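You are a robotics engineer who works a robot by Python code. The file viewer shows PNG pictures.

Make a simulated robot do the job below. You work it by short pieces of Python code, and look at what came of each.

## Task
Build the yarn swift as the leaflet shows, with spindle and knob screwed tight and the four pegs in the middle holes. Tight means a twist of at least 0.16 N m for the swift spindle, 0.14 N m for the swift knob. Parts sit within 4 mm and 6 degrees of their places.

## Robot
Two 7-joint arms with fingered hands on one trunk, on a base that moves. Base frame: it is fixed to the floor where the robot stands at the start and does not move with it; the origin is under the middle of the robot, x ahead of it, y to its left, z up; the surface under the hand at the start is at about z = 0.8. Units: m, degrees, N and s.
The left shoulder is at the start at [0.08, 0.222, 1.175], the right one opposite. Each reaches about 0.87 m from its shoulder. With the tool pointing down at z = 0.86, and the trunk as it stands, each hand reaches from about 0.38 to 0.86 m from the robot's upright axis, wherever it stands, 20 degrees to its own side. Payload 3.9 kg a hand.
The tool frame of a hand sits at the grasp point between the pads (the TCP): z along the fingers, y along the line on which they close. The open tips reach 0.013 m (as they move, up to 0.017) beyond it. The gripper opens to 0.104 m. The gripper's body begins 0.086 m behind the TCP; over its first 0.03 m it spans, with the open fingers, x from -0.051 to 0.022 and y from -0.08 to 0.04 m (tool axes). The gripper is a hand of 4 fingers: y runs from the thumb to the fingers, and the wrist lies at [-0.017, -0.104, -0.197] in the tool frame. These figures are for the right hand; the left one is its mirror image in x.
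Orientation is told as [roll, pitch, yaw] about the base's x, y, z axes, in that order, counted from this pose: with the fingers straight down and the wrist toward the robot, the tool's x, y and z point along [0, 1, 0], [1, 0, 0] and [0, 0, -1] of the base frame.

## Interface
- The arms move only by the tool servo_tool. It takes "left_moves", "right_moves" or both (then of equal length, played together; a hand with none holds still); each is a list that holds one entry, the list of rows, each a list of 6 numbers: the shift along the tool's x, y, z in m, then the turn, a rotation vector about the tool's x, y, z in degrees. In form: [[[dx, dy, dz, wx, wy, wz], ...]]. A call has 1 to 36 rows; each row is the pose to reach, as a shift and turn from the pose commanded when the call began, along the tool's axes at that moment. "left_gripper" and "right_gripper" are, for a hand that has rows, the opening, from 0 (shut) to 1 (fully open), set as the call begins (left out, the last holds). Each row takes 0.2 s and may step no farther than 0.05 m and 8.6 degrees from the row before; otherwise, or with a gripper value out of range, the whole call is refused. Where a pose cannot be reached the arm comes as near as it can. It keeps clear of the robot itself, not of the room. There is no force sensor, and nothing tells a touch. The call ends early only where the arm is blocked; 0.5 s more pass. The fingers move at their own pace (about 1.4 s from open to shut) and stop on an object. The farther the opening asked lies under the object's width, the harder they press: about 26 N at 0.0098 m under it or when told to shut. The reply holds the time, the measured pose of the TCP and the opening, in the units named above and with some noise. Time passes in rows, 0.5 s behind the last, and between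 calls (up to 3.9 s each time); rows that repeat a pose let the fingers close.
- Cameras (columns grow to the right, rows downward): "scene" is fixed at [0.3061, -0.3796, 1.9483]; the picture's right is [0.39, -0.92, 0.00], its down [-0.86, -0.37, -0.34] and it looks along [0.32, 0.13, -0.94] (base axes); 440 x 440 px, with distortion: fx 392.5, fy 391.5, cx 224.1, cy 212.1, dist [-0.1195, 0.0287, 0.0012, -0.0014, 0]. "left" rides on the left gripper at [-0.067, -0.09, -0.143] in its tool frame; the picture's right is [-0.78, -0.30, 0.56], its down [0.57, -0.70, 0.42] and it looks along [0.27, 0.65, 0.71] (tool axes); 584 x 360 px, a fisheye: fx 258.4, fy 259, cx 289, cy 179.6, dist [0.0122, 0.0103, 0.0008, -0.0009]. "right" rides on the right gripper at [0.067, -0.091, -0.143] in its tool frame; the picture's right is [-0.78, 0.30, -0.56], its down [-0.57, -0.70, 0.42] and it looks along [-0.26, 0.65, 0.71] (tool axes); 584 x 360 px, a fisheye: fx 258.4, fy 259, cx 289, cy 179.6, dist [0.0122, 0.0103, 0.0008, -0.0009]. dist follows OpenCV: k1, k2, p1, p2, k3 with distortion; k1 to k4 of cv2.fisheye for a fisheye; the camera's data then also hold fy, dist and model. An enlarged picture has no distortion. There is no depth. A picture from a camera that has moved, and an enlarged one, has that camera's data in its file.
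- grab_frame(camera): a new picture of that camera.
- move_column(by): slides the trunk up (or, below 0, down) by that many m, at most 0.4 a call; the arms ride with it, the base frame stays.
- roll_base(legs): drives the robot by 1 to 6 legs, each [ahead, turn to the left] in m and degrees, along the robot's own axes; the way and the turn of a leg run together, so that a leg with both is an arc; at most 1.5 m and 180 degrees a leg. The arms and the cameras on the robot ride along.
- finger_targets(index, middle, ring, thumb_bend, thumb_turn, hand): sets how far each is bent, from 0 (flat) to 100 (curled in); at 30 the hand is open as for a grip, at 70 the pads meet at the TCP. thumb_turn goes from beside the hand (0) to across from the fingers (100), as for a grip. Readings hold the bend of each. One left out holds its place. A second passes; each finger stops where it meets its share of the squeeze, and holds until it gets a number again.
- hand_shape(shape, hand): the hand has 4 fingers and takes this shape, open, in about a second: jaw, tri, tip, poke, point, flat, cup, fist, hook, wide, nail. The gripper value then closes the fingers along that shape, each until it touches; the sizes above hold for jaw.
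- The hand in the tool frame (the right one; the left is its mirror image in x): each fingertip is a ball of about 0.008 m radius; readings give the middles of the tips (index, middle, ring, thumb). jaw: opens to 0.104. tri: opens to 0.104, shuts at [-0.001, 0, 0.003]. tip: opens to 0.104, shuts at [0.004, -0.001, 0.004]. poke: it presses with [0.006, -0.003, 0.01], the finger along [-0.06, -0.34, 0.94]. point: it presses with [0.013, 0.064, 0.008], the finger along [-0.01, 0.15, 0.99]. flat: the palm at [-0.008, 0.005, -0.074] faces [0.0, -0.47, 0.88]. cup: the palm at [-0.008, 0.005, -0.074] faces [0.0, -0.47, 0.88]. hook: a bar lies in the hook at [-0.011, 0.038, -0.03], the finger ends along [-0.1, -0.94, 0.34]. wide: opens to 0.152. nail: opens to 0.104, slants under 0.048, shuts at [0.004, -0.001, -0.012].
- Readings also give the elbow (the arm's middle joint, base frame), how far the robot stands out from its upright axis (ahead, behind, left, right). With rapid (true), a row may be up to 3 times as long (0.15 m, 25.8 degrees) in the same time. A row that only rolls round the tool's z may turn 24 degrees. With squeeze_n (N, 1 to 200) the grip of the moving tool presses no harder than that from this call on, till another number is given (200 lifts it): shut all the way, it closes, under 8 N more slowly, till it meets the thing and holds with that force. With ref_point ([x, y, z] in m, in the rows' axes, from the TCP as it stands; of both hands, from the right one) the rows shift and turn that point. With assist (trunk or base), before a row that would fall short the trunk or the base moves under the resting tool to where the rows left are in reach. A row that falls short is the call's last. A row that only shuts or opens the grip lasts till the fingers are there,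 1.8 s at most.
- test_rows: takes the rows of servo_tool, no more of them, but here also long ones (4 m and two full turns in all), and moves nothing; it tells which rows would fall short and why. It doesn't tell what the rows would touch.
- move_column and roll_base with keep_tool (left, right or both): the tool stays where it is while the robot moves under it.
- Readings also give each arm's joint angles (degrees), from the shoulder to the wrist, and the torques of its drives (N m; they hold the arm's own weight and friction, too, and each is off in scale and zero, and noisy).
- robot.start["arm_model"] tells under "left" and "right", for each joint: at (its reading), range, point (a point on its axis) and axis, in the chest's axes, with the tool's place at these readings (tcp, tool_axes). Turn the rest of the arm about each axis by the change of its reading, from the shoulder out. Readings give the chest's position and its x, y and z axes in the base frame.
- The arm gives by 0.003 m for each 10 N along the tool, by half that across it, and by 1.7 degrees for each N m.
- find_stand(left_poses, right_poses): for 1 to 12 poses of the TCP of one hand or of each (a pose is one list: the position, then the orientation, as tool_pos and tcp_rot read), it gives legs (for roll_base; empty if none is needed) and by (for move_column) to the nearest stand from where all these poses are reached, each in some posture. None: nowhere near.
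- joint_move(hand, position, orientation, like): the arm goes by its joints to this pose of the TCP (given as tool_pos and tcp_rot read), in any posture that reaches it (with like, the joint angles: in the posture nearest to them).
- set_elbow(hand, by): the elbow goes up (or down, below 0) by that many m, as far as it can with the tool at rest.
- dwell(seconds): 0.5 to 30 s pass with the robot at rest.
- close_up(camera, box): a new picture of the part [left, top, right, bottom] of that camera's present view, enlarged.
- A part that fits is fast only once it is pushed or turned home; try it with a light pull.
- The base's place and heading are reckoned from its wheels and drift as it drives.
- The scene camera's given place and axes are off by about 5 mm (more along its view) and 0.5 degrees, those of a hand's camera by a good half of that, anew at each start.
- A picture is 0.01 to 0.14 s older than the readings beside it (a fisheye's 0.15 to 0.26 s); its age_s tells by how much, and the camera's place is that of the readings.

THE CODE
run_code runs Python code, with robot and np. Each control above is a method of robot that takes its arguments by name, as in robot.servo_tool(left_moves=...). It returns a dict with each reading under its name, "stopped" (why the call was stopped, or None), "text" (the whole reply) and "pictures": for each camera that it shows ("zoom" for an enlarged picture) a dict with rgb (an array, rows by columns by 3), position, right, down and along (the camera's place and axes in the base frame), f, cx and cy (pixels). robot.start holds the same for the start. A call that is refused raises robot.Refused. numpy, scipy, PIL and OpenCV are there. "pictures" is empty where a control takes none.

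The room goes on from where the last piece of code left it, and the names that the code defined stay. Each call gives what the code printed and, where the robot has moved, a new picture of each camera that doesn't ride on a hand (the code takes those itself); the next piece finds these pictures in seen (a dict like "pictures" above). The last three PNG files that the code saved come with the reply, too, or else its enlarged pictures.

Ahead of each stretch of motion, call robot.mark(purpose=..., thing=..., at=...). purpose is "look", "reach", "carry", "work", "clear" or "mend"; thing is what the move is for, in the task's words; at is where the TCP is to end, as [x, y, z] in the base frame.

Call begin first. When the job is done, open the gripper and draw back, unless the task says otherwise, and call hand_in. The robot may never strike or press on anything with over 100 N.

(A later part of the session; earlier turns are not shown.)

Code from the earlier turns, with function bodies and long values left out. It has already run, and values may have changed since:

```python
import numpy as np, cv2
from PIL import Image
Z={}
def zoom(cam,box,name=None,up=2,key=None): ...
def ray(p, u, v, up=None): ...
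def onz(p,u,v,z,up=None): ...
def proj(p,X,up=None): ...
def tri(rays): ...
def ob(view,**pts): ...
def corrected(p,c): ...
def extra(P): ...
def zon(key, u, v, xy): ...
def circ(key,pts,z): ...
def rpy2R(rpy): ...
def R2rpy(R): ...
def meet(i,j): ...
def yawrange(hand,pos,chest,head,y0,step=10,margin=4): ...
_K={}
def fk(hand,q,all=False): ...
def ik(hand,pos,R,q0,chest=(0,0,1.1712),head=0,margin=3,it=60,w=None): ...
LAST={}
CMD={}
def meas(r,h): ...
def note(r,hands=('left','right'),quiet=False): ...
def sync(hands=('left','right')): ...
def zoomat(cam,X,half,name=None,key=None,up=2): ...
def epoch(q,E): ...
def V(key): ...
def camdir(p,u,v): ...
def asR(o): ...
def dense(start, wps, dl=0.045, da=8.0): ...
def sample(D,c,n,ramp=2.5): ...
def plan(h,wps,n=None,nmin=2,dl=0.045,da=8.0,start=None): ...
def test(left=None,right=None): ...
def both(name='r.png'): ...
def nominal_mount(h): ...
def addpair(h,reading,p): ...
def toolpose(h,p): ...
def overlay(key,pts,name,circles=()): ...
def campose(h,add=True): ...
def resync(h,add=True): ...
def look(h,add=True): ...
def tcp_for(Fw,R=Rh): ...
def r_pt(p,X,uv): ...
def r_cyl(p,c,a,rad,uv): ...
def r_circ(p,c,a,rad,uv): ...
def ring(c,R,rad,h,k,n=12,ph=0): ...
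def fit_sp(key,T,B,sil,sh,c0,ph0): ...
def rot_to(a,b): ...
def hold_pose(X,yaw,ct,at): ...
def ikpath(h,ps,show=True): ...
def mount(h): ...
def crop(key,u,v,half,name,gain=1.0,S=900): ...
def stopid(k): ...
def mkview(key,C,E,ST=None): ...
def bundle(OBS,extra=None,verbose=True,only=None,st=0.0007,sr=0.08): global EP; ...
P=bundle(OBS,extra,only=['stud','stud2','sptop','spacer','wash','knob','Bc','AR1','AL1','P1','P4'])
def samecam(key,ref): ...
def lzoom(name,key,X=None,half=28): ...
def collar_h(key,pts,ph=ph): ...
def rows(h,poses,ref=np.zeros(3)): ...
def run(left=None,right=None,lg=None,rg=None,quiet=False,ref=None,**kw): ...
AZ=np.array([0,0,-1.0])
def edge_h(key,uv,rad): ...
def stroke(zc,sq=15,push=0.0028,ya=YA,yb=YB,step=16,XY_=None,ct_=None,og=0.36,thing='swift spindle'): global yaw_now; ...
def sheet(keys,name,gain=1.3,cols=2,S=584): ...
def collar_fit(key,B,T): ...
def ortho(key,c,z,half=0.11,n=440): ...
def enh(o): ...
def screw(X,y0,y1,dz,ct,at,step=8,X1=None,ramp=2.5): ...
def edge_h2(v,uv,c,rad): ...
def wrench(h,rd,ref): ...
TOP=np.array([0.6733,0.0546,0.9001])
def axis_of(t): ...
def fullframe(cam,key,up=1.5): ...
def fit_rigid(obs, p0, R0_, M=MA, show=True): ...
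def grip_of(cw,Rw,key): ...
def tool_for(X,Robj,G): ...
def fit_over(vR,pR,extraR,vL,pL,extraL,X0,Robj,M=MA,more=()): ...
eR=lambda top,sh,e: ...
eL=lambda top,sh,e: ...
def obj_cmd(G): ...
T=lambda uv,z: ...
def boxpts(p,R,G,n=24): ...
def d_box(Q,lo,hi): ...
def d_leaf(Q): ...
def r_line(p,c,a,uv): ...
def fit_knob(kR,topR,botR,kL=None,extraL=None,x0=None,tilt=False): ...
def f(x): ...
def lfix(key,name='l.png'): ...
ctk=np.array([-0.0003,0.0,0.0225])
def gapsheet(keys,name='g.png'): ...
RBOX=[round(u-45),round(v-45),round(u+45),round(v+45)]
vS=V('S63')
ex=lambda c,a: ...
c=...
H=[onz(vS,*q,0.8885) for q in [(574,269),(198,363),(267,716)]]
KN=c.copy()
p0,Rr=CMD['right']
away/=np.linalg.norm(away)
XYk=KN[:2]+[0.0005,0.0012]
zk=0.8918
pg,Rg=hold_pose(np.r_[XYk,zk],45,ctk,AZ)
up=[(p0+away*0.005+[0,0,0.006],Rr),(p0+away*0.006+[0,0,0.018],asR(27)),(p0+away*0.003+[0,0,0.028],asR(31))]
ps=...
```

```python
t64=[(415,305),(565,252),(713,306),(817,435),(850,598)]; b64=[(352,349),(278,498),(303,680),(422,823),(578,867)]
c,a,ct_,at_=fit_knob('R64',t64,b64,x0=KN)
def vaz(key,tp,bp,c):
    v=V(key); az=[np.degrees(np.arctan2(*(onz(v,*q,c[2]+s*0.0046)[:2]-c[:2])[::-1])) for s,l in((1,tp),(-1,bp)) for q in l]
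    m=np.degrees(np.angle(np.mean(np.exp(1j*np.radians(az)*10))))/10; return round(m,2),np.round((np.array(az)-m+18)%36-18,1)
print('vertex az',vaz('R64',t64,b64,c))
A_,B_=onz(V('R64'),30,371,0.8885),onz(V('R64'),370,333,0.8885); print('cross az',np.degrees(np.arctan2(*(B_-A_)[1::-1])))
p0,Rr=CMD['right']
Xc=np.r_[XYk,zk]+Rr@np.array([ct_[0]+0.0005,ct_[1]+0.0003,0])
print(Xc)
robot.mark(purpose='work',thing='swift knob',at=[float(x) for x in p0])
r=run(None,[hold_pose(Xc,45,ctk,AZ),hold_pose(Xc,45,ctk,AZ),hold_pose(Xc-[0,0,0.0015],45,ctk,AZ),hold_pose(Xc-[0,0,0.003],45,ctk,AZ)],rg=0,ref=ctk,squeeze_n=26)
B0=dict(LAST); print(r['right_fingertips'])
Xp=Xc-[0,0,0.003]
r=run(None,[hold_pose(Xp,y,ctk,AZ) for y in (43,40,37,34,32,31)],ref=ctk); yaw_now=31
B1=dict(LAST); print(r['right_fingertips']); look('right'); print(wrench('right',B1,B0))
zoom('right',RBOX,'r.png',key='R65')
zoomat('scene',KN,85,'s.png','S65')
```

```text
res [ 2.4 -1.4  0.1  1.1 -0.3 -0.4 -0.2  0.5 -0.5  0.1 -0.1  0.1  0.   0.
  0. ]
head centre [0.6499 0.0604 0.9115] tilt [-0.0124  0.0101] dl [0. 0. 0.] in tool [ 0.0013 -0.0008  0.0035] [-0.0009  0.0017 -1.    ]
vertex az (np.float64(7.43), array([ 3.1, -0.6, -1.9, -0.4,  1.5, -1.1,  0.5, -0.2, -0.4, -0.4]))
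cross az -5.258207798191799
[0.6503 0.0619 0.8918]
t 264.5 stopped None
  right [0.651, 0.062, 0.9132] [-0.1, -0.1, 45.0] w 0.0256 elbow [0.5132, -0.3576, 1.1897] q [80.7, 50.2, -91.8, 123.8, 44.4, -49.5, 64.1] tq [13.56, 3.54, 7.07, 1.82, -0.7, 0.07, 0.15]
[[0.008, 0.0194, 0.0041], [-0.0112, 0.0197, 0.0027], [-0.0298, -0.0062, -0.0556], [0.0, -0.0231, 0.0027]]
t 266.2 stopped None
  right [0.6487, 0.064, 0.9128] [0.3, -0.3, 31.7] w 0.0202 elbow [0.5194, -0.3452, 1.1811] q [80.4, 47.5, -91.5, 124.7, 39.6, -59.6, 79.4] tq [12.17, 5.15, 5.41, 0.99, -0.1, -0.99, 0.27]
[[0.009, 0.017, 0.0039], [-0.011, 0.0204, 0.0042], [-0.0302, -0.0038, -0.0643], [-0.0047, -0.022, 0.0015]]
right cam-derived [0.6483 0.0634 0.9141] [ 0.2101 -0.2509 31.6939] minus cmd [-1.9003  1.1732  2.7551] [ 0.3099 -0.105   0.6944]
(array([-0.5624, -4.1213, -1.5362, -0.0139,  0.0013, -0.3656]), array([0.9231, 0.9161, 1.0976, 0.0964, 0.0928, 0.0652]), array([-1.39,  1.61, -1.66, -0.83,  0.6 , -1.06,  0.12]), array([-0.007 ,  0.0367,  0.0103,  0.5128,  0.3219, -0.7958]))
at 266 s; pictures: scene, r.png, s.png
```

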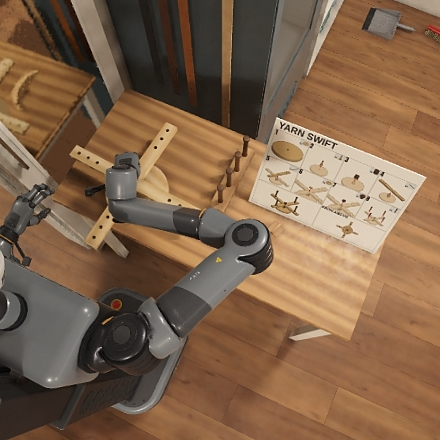

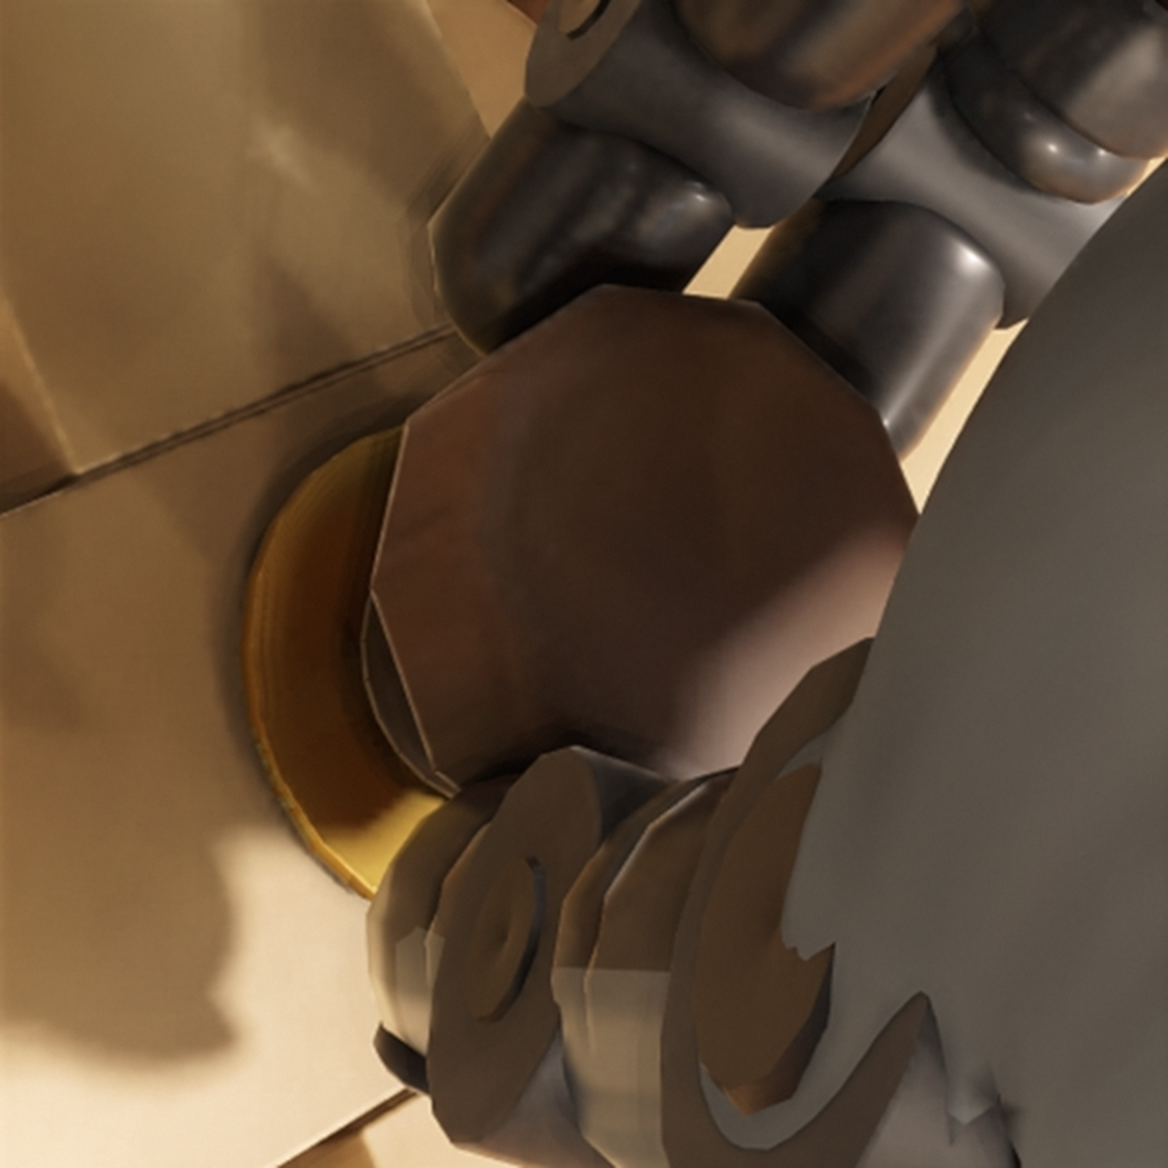

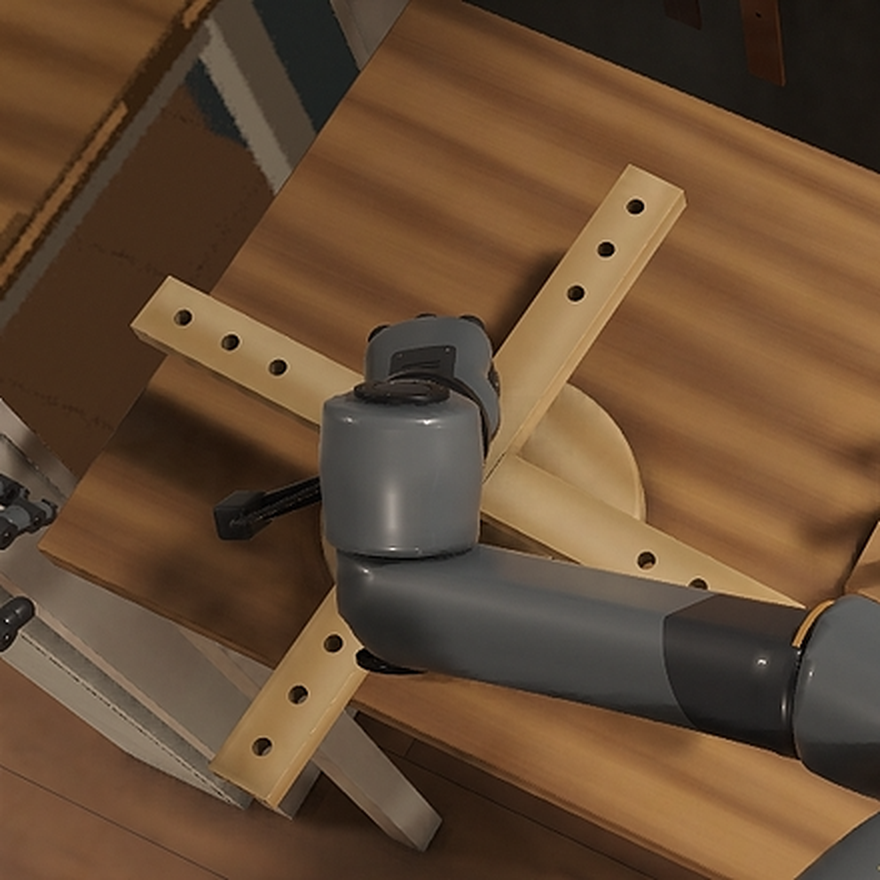

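```python
t65=[(603,285),(757,303),(878,410)]; b65=[(406,422),(371,590),(436,772)]
c,a,ct_,at_=fit_knob('R65',t65,b65,x0=KN)
print('vertex az',vaz('R65',t65,b65,c))
A_,B_=onz(V('R65'),78,478,0.8885),onz(V('R65'),445,332,0.8885); print('cross az',np.degrees(np.arctan2(*(B_-A_)[1::-1])))
vS=V('S65')
H=[onz(vS,*q,0.8885) for q in [(606,249),(230,342),(298,694)]]
print(np.round(H,4),(H[0]+H[2])/2,np.degrees(np.arctan2(*(H[0]-H[2])[1::-1])))
print({k:np.round(v,4) for k,v in P.items()})
zoomat('scene',[0.81,-0.2,0.87],45,'s.png','S65p')
both('b.png')
```

```text
res [-0.6 -0.2  0.4  0.7  0.2 -0.4 -0.   0.   0.   0.   0. ]
head centre [0.649  0.0599 0.9142] tilt [-0.0018  0.0003] dl [0. 0. 0.] in tool [-0.0034 -0.0012 -0.0002] [ 0.0037  0.0044 -1.    ]
vertex az (np.float64(6.27), array([ 1.2, -1.3, -0.1,  0.3, -0. , -0.1]))
cross az -6.062256249257339
[[0.8155 0.0456 0.8885]
 [0.6669 0.2269 0.8885]
 [0.4858 0.0776 0.8885]] [0.6507 0.0616 0.8885] -5.535127400722007
{'AL1': array([ 0.544 , -0.2315,  0.8168]), 'AL2': array([ 0.5438, -0.2665,  0.8169]), 'AL3': array([ 0.5437, -0.3016,  0.8169]), 'ALf': array([ 0.5634, -0.2066,  0.8167]), 'AR1': array([ 0.5432, -0.6324,  0.8169]), 'AR2': array([ 0.5433, -0.5974,  0.8169]), 'AR3': array([ 0.5434, -0.5623,  0.8169]), 'ARf': array([ 0.5632, -0.6573,  0.8169]), 'ARn': array([ 0.5235, -0.6574,  0.8169]), 'BL1': array([ 0.6527, -0.1419,  0.8169]), 'BL2': array([ 0.6515, -0.1768,  0.817 ]), 'BL3': array([ 0.6504, -0.2119,  0.817 ]), 'BLf': array([ 0.6736, -0.1179,  0.8167]), 'BLn': array([ 0.6335, -0.1164,  0.8169]), 'BR1': array([ 0.639 , -0.5425,  0.8169]), 'BR2': array([ 0.6402, -0.5074,  0.8169]), 'BR3': array([ 0.6414, -0.4724,  0.8169]), 'BRn': array([ 0.6185, -0.5667,  0.8169]), 'Bc': array([ 0.6459, -0.3421,  0.8169]), 'P1': array([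 0.7205, -0.1951,  0.9235]), 'P2': array([ 0.7809, -0.1983,  0.9232]), 'P3': array([ 0.8406, -0.2008,  0.9234]), 'P4': array([ 0.9008, -0.2034,  0.9231]), 'knob': array([0.5586, 0.1522, 0.8249]), 'spacer': array([ 0.7024, -0.5782,  0.8293]), 'sptop': array([ 0.615 , -0.6282,  0.8743]), 'stud': array([0.8468, 0.1481, 0.8361]), 'stud2': array([0.6905, 0.0746, 0.8357]), 'wash': array([ 0.7101, -0.3835,  0.8124])}
at 266 s; pictures: s.png, b.png
```

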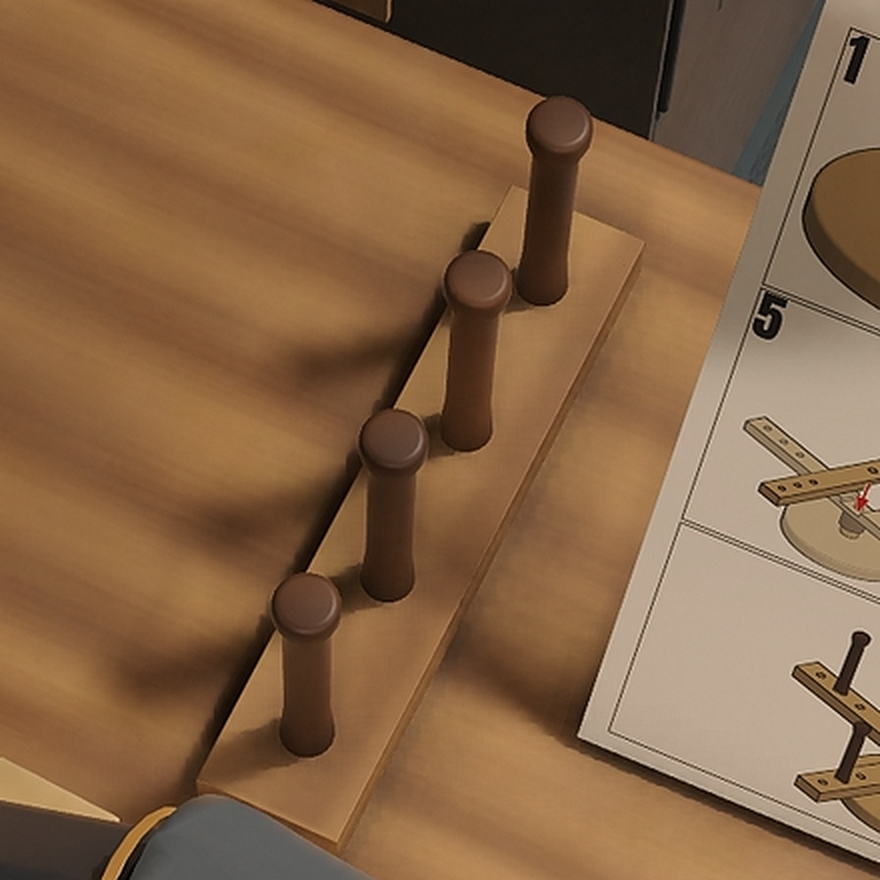

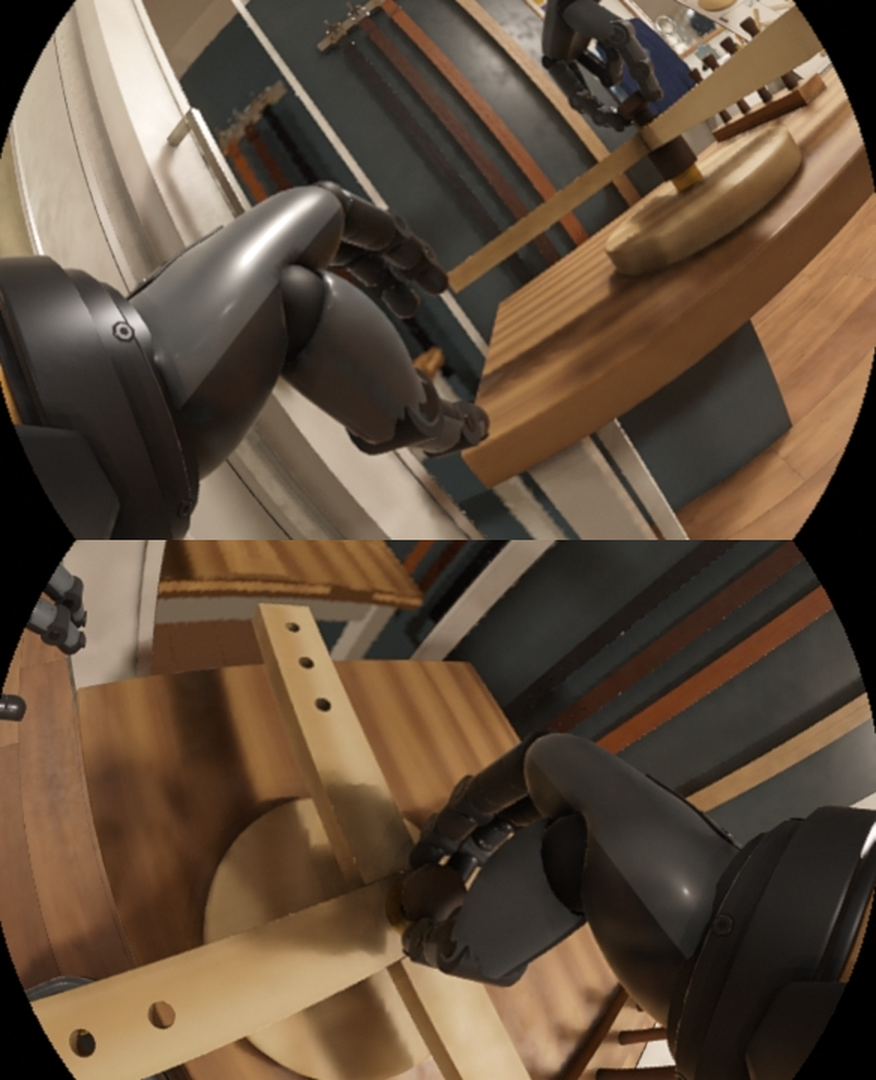

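```python
zoomat('left',P['P1']-[0,0,0.04],26,'l.png','L66p')
p=Z['L8rack']; print(p['rgb'].shape); Image.fromarray(p['rgb']).resize((1168,1168),Image.LANCZOS).save('a.png')
p=Z['R0pegs']; print(p['rgb'].shape); Image.fromarray(p['rgb']).resize((1168,int(1168*p['rgb'].shape[0]/p['rgb'].shape[1])),Image.LANCZOS).save('b.png')
```

```text
(584, 584, 3)
(584, 584, 3)
at 266 s; pictures: l.png, a.png, b.png
```

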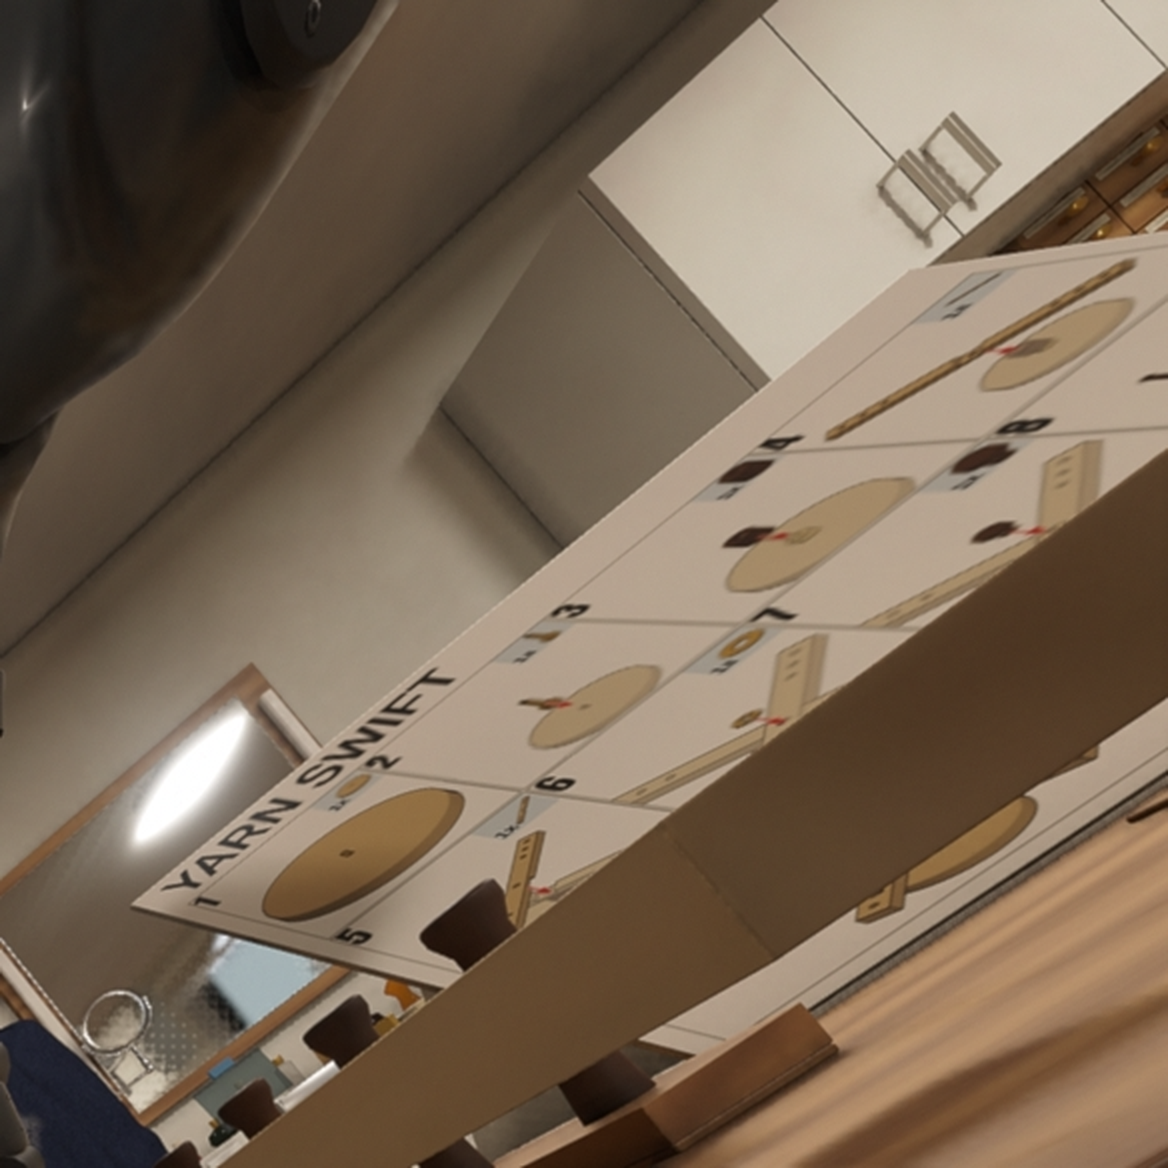

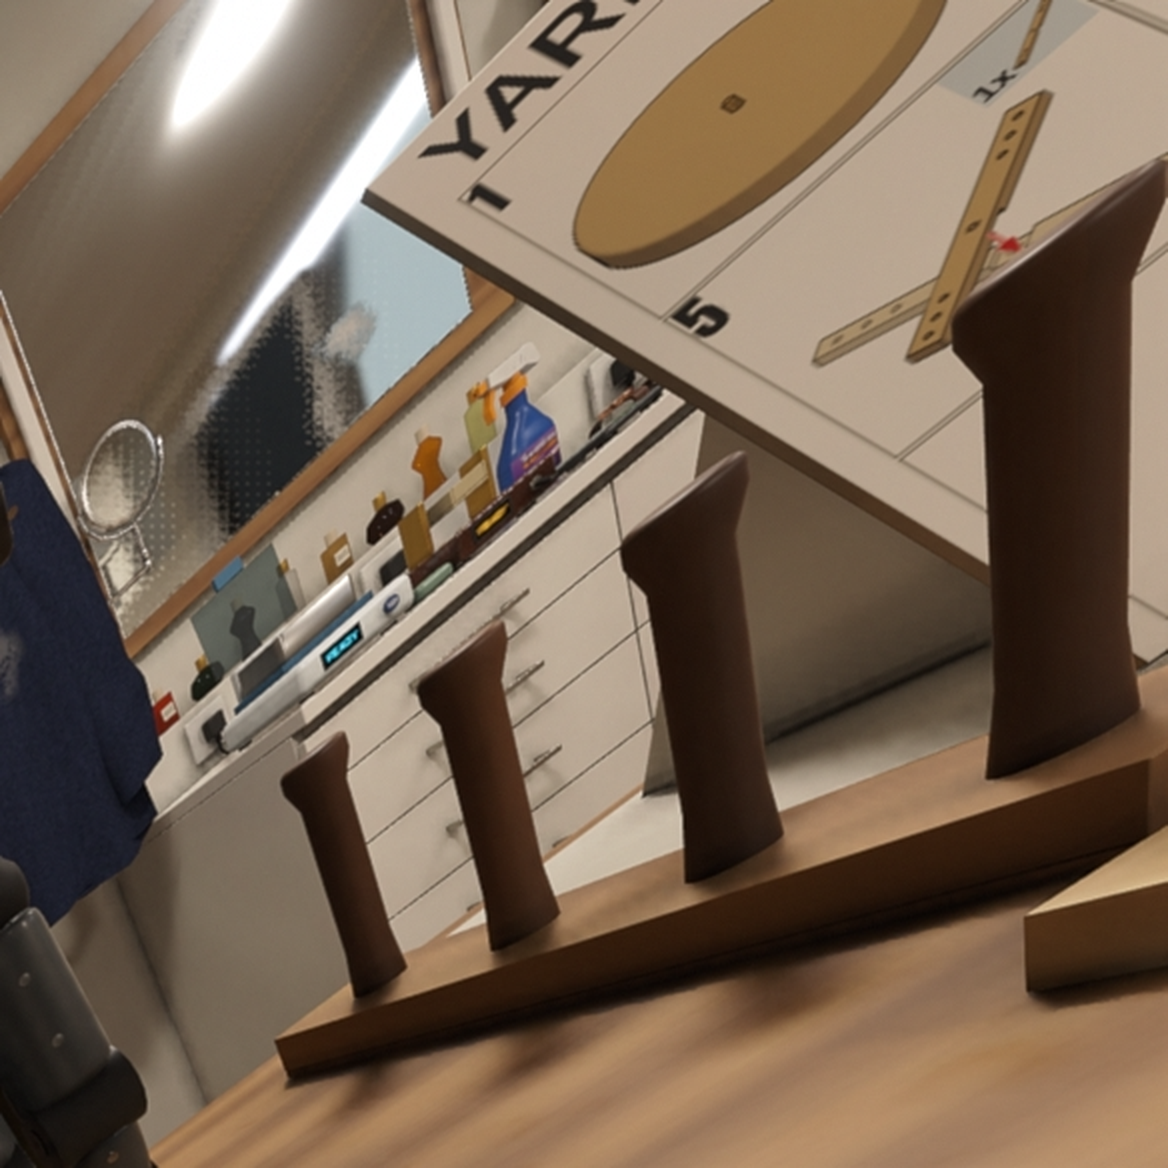

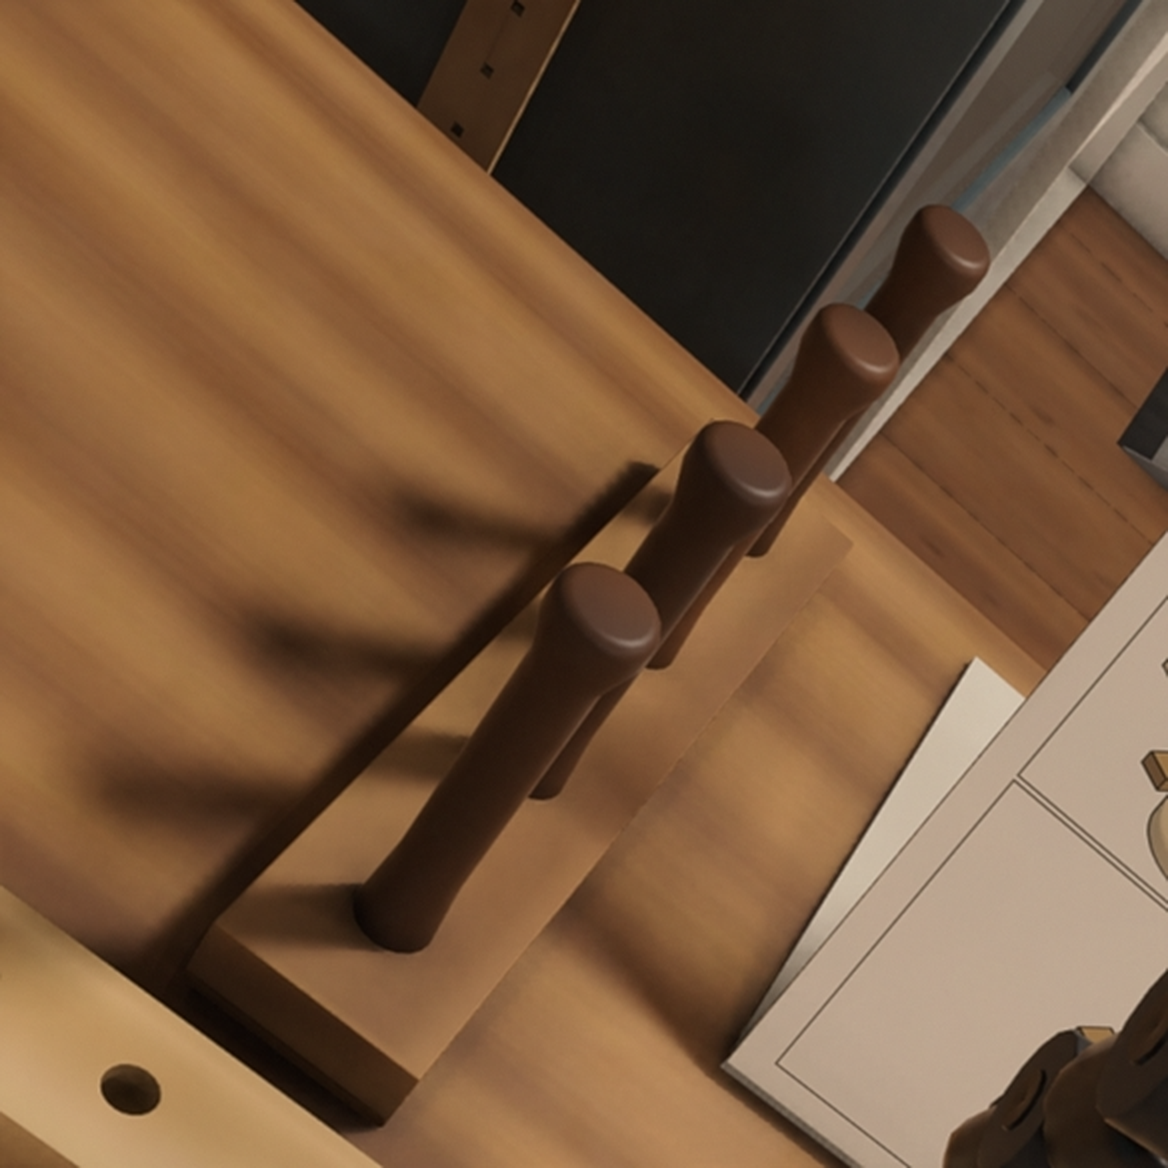

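```python
v=V('L8rack'); print(v['up'])
for q in [(640,525),(623,548),(622,565),(647,595),(683,790),(686,880),(738,452),(746,460),(748,480),(736,535),(765,765),(783,835)]:
    print(q,zon('L8rack',q[0]*v['up']/2,q[1]*v['up']/2,P['P2']))
zoom('scene',[258,180,312,234],'s.png',key='S66leaf')
zoom('scene',[325,200,405,260],'s2.png',key='S66leaf2')
```

```text
2
(640, 525) (np.float64(0.9228), np.float64(0.0075))
(623, 548) (np.float64(0.9204), np.float64(0.0107))
(622, 565) (np.float64(0.9166), np.float64(0.0113))
(647, 595) (np.float64(0.9051), np.float64(0.0082))
(683, 790) (np.float64(0.8478), np.float64(0.0075))
(686, 880) (np.float64(0.8205), np.float64(0.0096))
(738, 452) (np.float64(0.9225), np.float64(0.0082))
(746, 460) (np.float64(0.9195), np.float64(0.0091))
(748, 480) (np.float64(0.9149), np.float64(0.0091))
(736, 535) (np.float64(0.9045), np.float64(0.0064))
(765, 765) (np.float64(0.842), np.float64(0.0063))
(783, 835) (np.float64(0.8193), np.float64(0.0077))
at 266 s; pictures: s.png, s2.png
```

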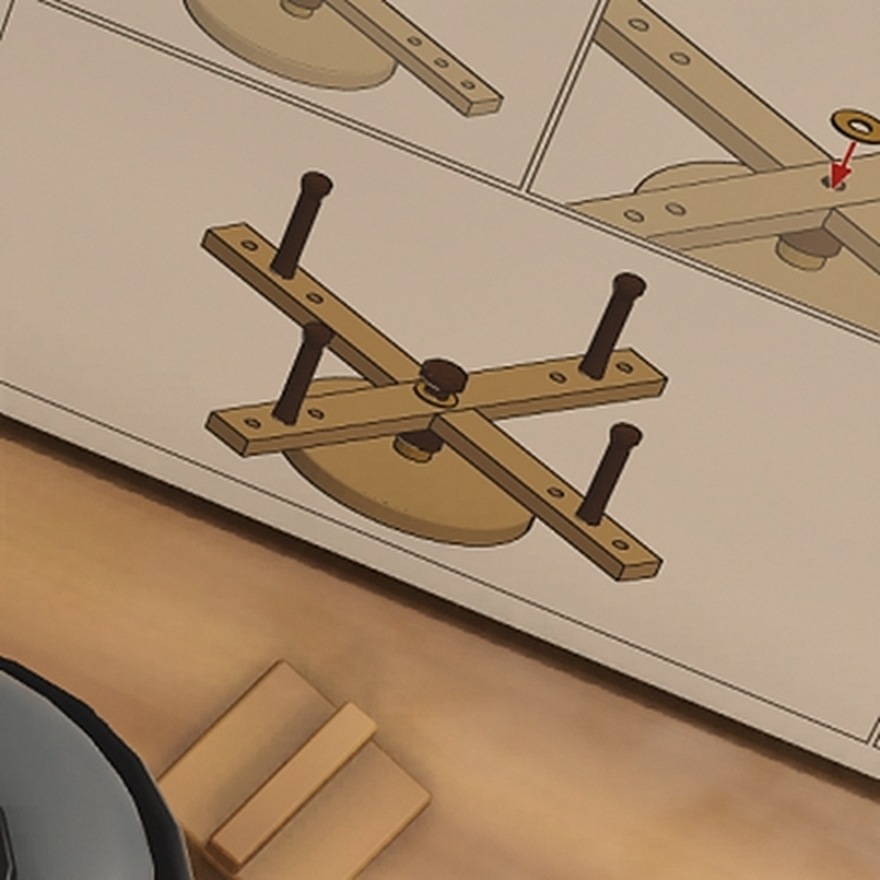

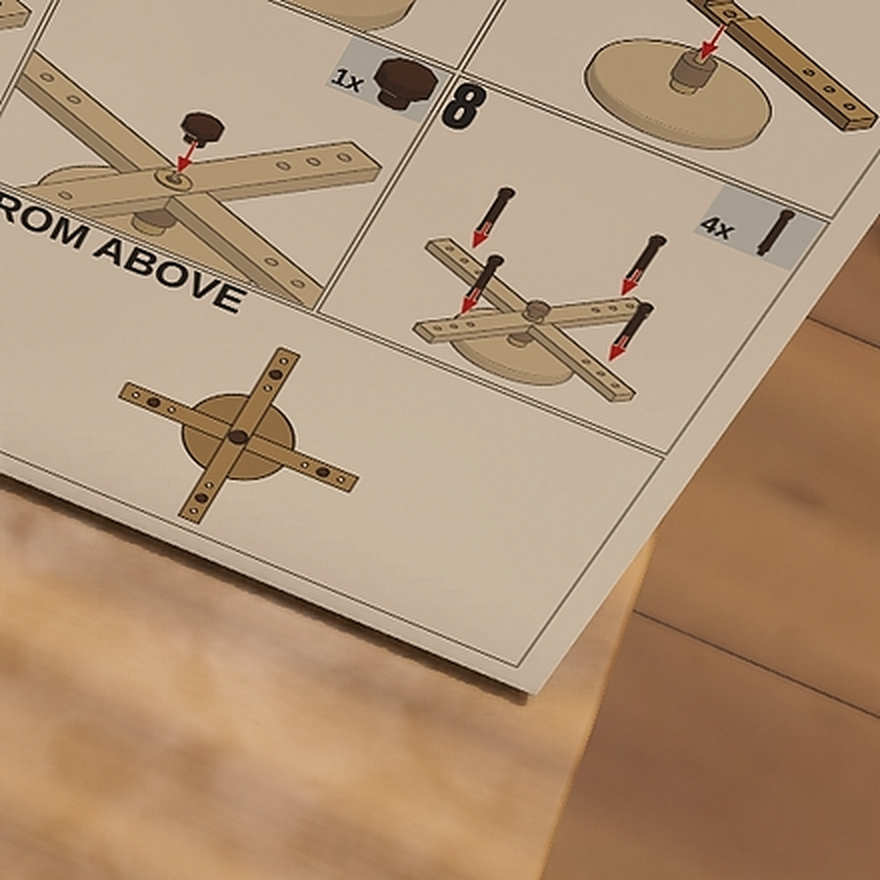

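```python
CC=np.array([0.6507,0.0616]); th=np.radians(-5.5)
HOLE={k:np.r_[CC+0.1653*np.array([np.cos(th+a),np.sin(th+a)]),0.8885] for k,a in (('F',0),('L',np.pi/2),('N',np.pi),('R',-np.pi/2))}
print(HOLE)
seq=[(P['P1'],45,'L',55),(P['P2'],45,'N',80),(P['P3'],38,'F',45),(P['P4'],10,'R',30)]
ps=[]; st=CMD['right']
for pg,y1,hk,y2 in seq:
    for X,y in ((pg+[0,0,0.04],y1),(pg+[0,0,-0.003],y1),(pg+[0,0,0.11],y1),(HOLE[hk]+[0,0,0.15],y2),(HOLE[hk]+[0,0,0.1],y2),(HOLE[hk]+[0,0,0.15],y2)):
        ps.append((X,asR(y)))
_=ikpath('right',ps)
t=test(None,ps[:12])
```

```text
{'F': array([0.8152, 0.0458, 0.8885]), 'L': array([0.6665, 0.2261, 0.8885]), 'N': array([0.4862, 0.0774, 0.8885]), 'R': array([ 0.6349, -0.1029,  0.8885])}
[ 0.7205 -0.1951  0.9635] [ 0.  0. 45.] [ 88.  88. -96. 123.  91. -34.   9.] 0.0 [ 0.3802 -0.4716  1.263 ]
[ 0.7205 -0.1951  0.9205] [ 0.  0. 45.] [ 84.  86. -99. 122.  84. -29.  12.] 0.03 [ 0.3915 -0.4695  1.2492]
[ 0.7205 -0.1951  1.0335] [ 0.  0. 45.] [ 96.  91. -92. 123. 102. -42.   5.] 0.01 [ 0.3665 -0.4716  1.2824]
[0.6665 0.2261 1.0385] [ 0.  0. 55.] [107.  27. -88.  99.  80. -47.  49.] 0.0 [ 0.5352 -0.2075  1.2863]
[0.6665 0.2261 0.9885] [ 0.  0. 55.] [104.  25. -93.  99.  72. -43.  53.] 0.03 [ 0.5413 -0.2035  1.2639]
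[0.6665 0.2261 1.0385] [ 0.  0. 55.] [108.  27. -89.  99.  80. -46.  49.] 0.04 [ 0.5344 -0.207   1.2887]
[ 0.7809 -0.1983  0.9632] [ 0.  0. 45.] [ 92.  79. -98. 109. 102. -34.  -1.] 0.0 [ 0.4234 -0.4458  1.2641]
[ 0.7809 -0.1983  0.9202] [ 0.  0. 45.] [  88.   76. -101.  107.   98.  -29.    0.] 0.01 [ 0.4334 -0.4424  1.2501]
[ 0.7809 -0.1983  1.0332] [ 0.  0. 45.] [ 98.  81. -94. 108. 108. -43.  -3.] 0.0 [ 0.4111 -0.4471  1.2844]
[0.4862 0.0774 1.0385] [ 0.  0. 80.] [ 158.   46. -120.  141.  152.   -6.   -9.] 0.05 [ 0.3605 -0.251   1.4744]
[0.4862 0.0774 0.9885] [ 0.  0. 80.] [ 155.   36. -122.  140.  157.    4.  -14.] 0.09 [ 0.3808 -0.2052  1.4678]
[0.4862 0.0774 1.0385] [ 0.  0. 80.] [ 158.   45. -120.  140.  156.   -6.  -12.] 0.03 [ 0.3592 -0.2489  1.4753]
[ 0.8406 -0.2008  0.9634] [ 0.  0. 38.] [ 118.   56. -134.   89.  146.  -21.  -22.] 0.01 [ 0.4758 -0.3453  1.3403]
[ 0.8406 -0.2008  0.9204] [ 0.  0. 38.] [ 113.   54. -134.   88.  145.  -17.  -23.] 0.02 [ 0.4897 -0.3425  1.3191]
[ 0.8406 -0.2008  1.0334] [ 0.  0. 38.] [ 126.   59. -134.   89.  146.  -29.  -20.] 0.0 [ 0.454  -0.3484  1.3672]
[0.8152 0.0458 1.0385] [ 0.  0. 45.] [ 132.   30. -129.   85.  148.  -23.   -0.] 0.01 [ 0.4815 -0.2015  1.3857]
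[0.8152 0.0458 0.9885] [ 0.  0. 45.] [ 128.   27. -132.   86.  147.  -16.    0.] 0.02 [ 0.4945 -0.1902  1.367 ]
[0.8152 0.0458 1.0385] [ 0.  0. 45.] [ 132.   30. -129.   85.  148.  -23.   -0.] 0.03 [ 0.4816 -0.2019  1.3855]
[ 0.9008 -0.2034  0.9631] [ 0.  0. 10.] [ 119.   44. -144.   84.  112.  -15.   41.] 0.02 [ 0.5016 -0.2909  1.3378]
[ 0.9008 -0.2034  0.9201] [ 0.  0. 10.] [ 113.   43. -144.   84.   97.  -12.   55.] 0.07 [ 0.5132 -0.2952  1.3123]
[ 0.9008 -0.2034  1.0331] [ 0.  0. 10.] [ 120.   53. -132.   85.  109.  -29.   37.] 0.02 [ 0.4809 -0.3263  1.3484]
[ 0.6349 -0.1029  1.0385] [ 0.  0. 30.] [ 147.   76. -144.  141.   77.  -28.   61.] 12.15 [ 0.3602 -0.4014  1.3991]
[ 0.6349 -0.1029  0.9885] [ 0.  0. 30.] [ 135.   75. -144.  141.   51.  -27.   78.] 9.33 [ 0.3895 -0.4089  1.3713]
[ 0.6349 -0.1029  1.0385] [ 0.  0. 30.] [ 147.   76. -144.  141.   77.  -28.   61.] 12.15 [ 0.3602 -0.4014  1.3991]
TEST every row is in reach
right fingertips at the last pose, as now bent (base frame): [[0.481, 0.094, 1.035], [0.5, 0.094, 1.035], [0.515, 0.067, 1.103], [0.487, 0.054, 1.037]]
at 266 s; pictures: scene
```

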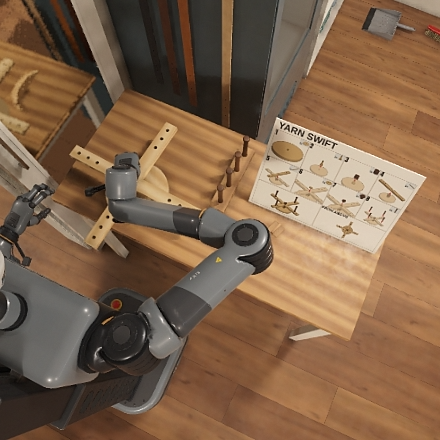

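```python
p0,Rr=CMD['right']
robot.mark(purpose='clear',thing='swift knob',at=[float(x) for x in p0+[0,0,0.04]])
r=run(None,[CMD['right']],rg=0.46); B2=dict(LAST); look('right')
print('torque held before release',wrench('right',B1,B2))
zoom('right',RBOX,'r0.png',key='R66')
cpg=np.array([-0.001,0.0,0.0037])   # grip centre on the peg head, tool frame
def peg_grip(top,yaw): 
    R=asR(yaw); return np.r_[top[:2],0.9168]-R@cpg+[0.0006,0.0004,0.0003],R
G,Rg=peg_grip(P['P1'],45)
first=[(p0+[0,0,0.008],Rr),(p0+[0,0,0.024],Rr)]
path=first+plan('right',[(p0+[0.01,-0.035,0.056],34),([0.695,-0.10,0.985],40),(G+[-0.004,0.016,0.048],44),(G+[0,0,0.02],45),(G+[0,0,0.004],45)],start=first[-1],dl=0.038)+[(G,Rg),(G,Rg)]
for q in path: print(np.round(q[0],4),np.round(R2rpy(q[1]),1))
t=test(None,path)
if 'every row is in reach' in t['text']:
    robot.mark(purpose='reach',thing='swift peg',at=[float(x) for x in G])
    r=run(None,path,rg=0.40); look('right'); print(r['right_fingertips'])
    zoomat('right',P['P1']-[0,0,0.03],62,'r.png','R67')
    zoomat('scene',P['P1']-[0,0,0.03],28,'s.png','S67')
```

```text
t 267.7 stopped None
  right [0.6493, 0.0609, 0.9115] [0.2, -0.1, 31.0] w 0.0483 elbow [0.5183, -0.3461, 1.1807] q [80.3, 47.5, -91.6, 124.7, 39.6, -60.1, 79.9] tq [15.42, 2.82, 8.8, 1.8, -1.13, 0.26, 0.23]
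right cam-derived [0.6497 0.0601 0.9129] [ 0.2775  0.0127 30.9371] minus cmd [-0.4724 -2.111   1.5571] [ 0.2314  0.1537 -0.0629]
torque held before release (array([-0.7329, -4.9996, -4.7834,  0.0167, -0.0027, -0.326 ]), array([0.9231, 0.9161, 1.0976, 0.0964, 0.0928, 0.0652]), array([-3.25,  2.33, -3.39, -0.81,  1.03, -1.25,  0.04]), array([-0.007 ,  0.0367,  0.0103,  0.5128,  0.3219, -0.7958]))
[0.6502 0.0622 0.9193] [ 0.  0. 31.]
[0.6502 0.0622 0.9353] [ 0.  0. 31.]
[0.6518 0.0565 0.9431] [ 0.   0.  31.6]
[0.6564 0.0406 0.9598] [ 0.  0. 33.]
[0.6653 0.0089 0.9724] [ 0.   0.  35.1]
[ 0.6745 -0.0247  0.9787] [ 0.   0.  36.7]
[ 0.6838 -0.0588  0.9829] [ 0.   0.  38.1]
[ 0.6931 -0.0929  0.9849] [ 0.   0.  39.7]
[ 0.7025 -0.1271  0.9831] [ 0.   0.  41.3]
[ 0.7117 -0.1606  0.976 ] [ 0.  0. 43.]
[ 0.719  -0.1884  0.957 ] [ 0.   0.  44.6]
[ 0.7204 -0.194   0.9346] [ 0.  0. 45.]
[ 0.7204 -0.194   0.9248] [ 0.  0. 45.]
[ 0.7204 -0.194   0.9208] [ 0.  0. 45.]
[ 0.7204 -0.194   0.9208] [ 0.  0. 45.]
TEST every row is in reach
right fingertips at the last pose, as now bent (base frame): [[0.735, -0.165, 0.916], [0.75, -0.181, 0.917], [0.736, -0.221, 0.974], [0.697, -0.218, 0.917]]
t 270.8 stopped None
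  right [0.7203, -0.1957, 0.9208] [0.0, -0.3, 45.0] w 0.0424 elbow [0.3864, -0.4749, 1.2341] q [75.4, 85.9, -88.7, 122.4, 82.0, -32.0, 11.6] tq [13.46, 4.67, 8.54, 0.35, -0.82, 0.87, 0.26]
right cam-derived [ 0.7194 -0.1946  0.9219] [ 0.0788 -0.2276 45.0028] minus cmd [-0.9924 -0.6272  1.0706] [ 0.2166 -0.1052  0.0029]
[[0.0088, 0.0276, 0.0032], [-0.0113, 0.0282, 0.0032], [-0.0296, -0.0072, -0.0543], [-0.0001, -0.0302, 0.0017]]
at 271 s; pictures: scene, r0.png, r.png, s.png
```

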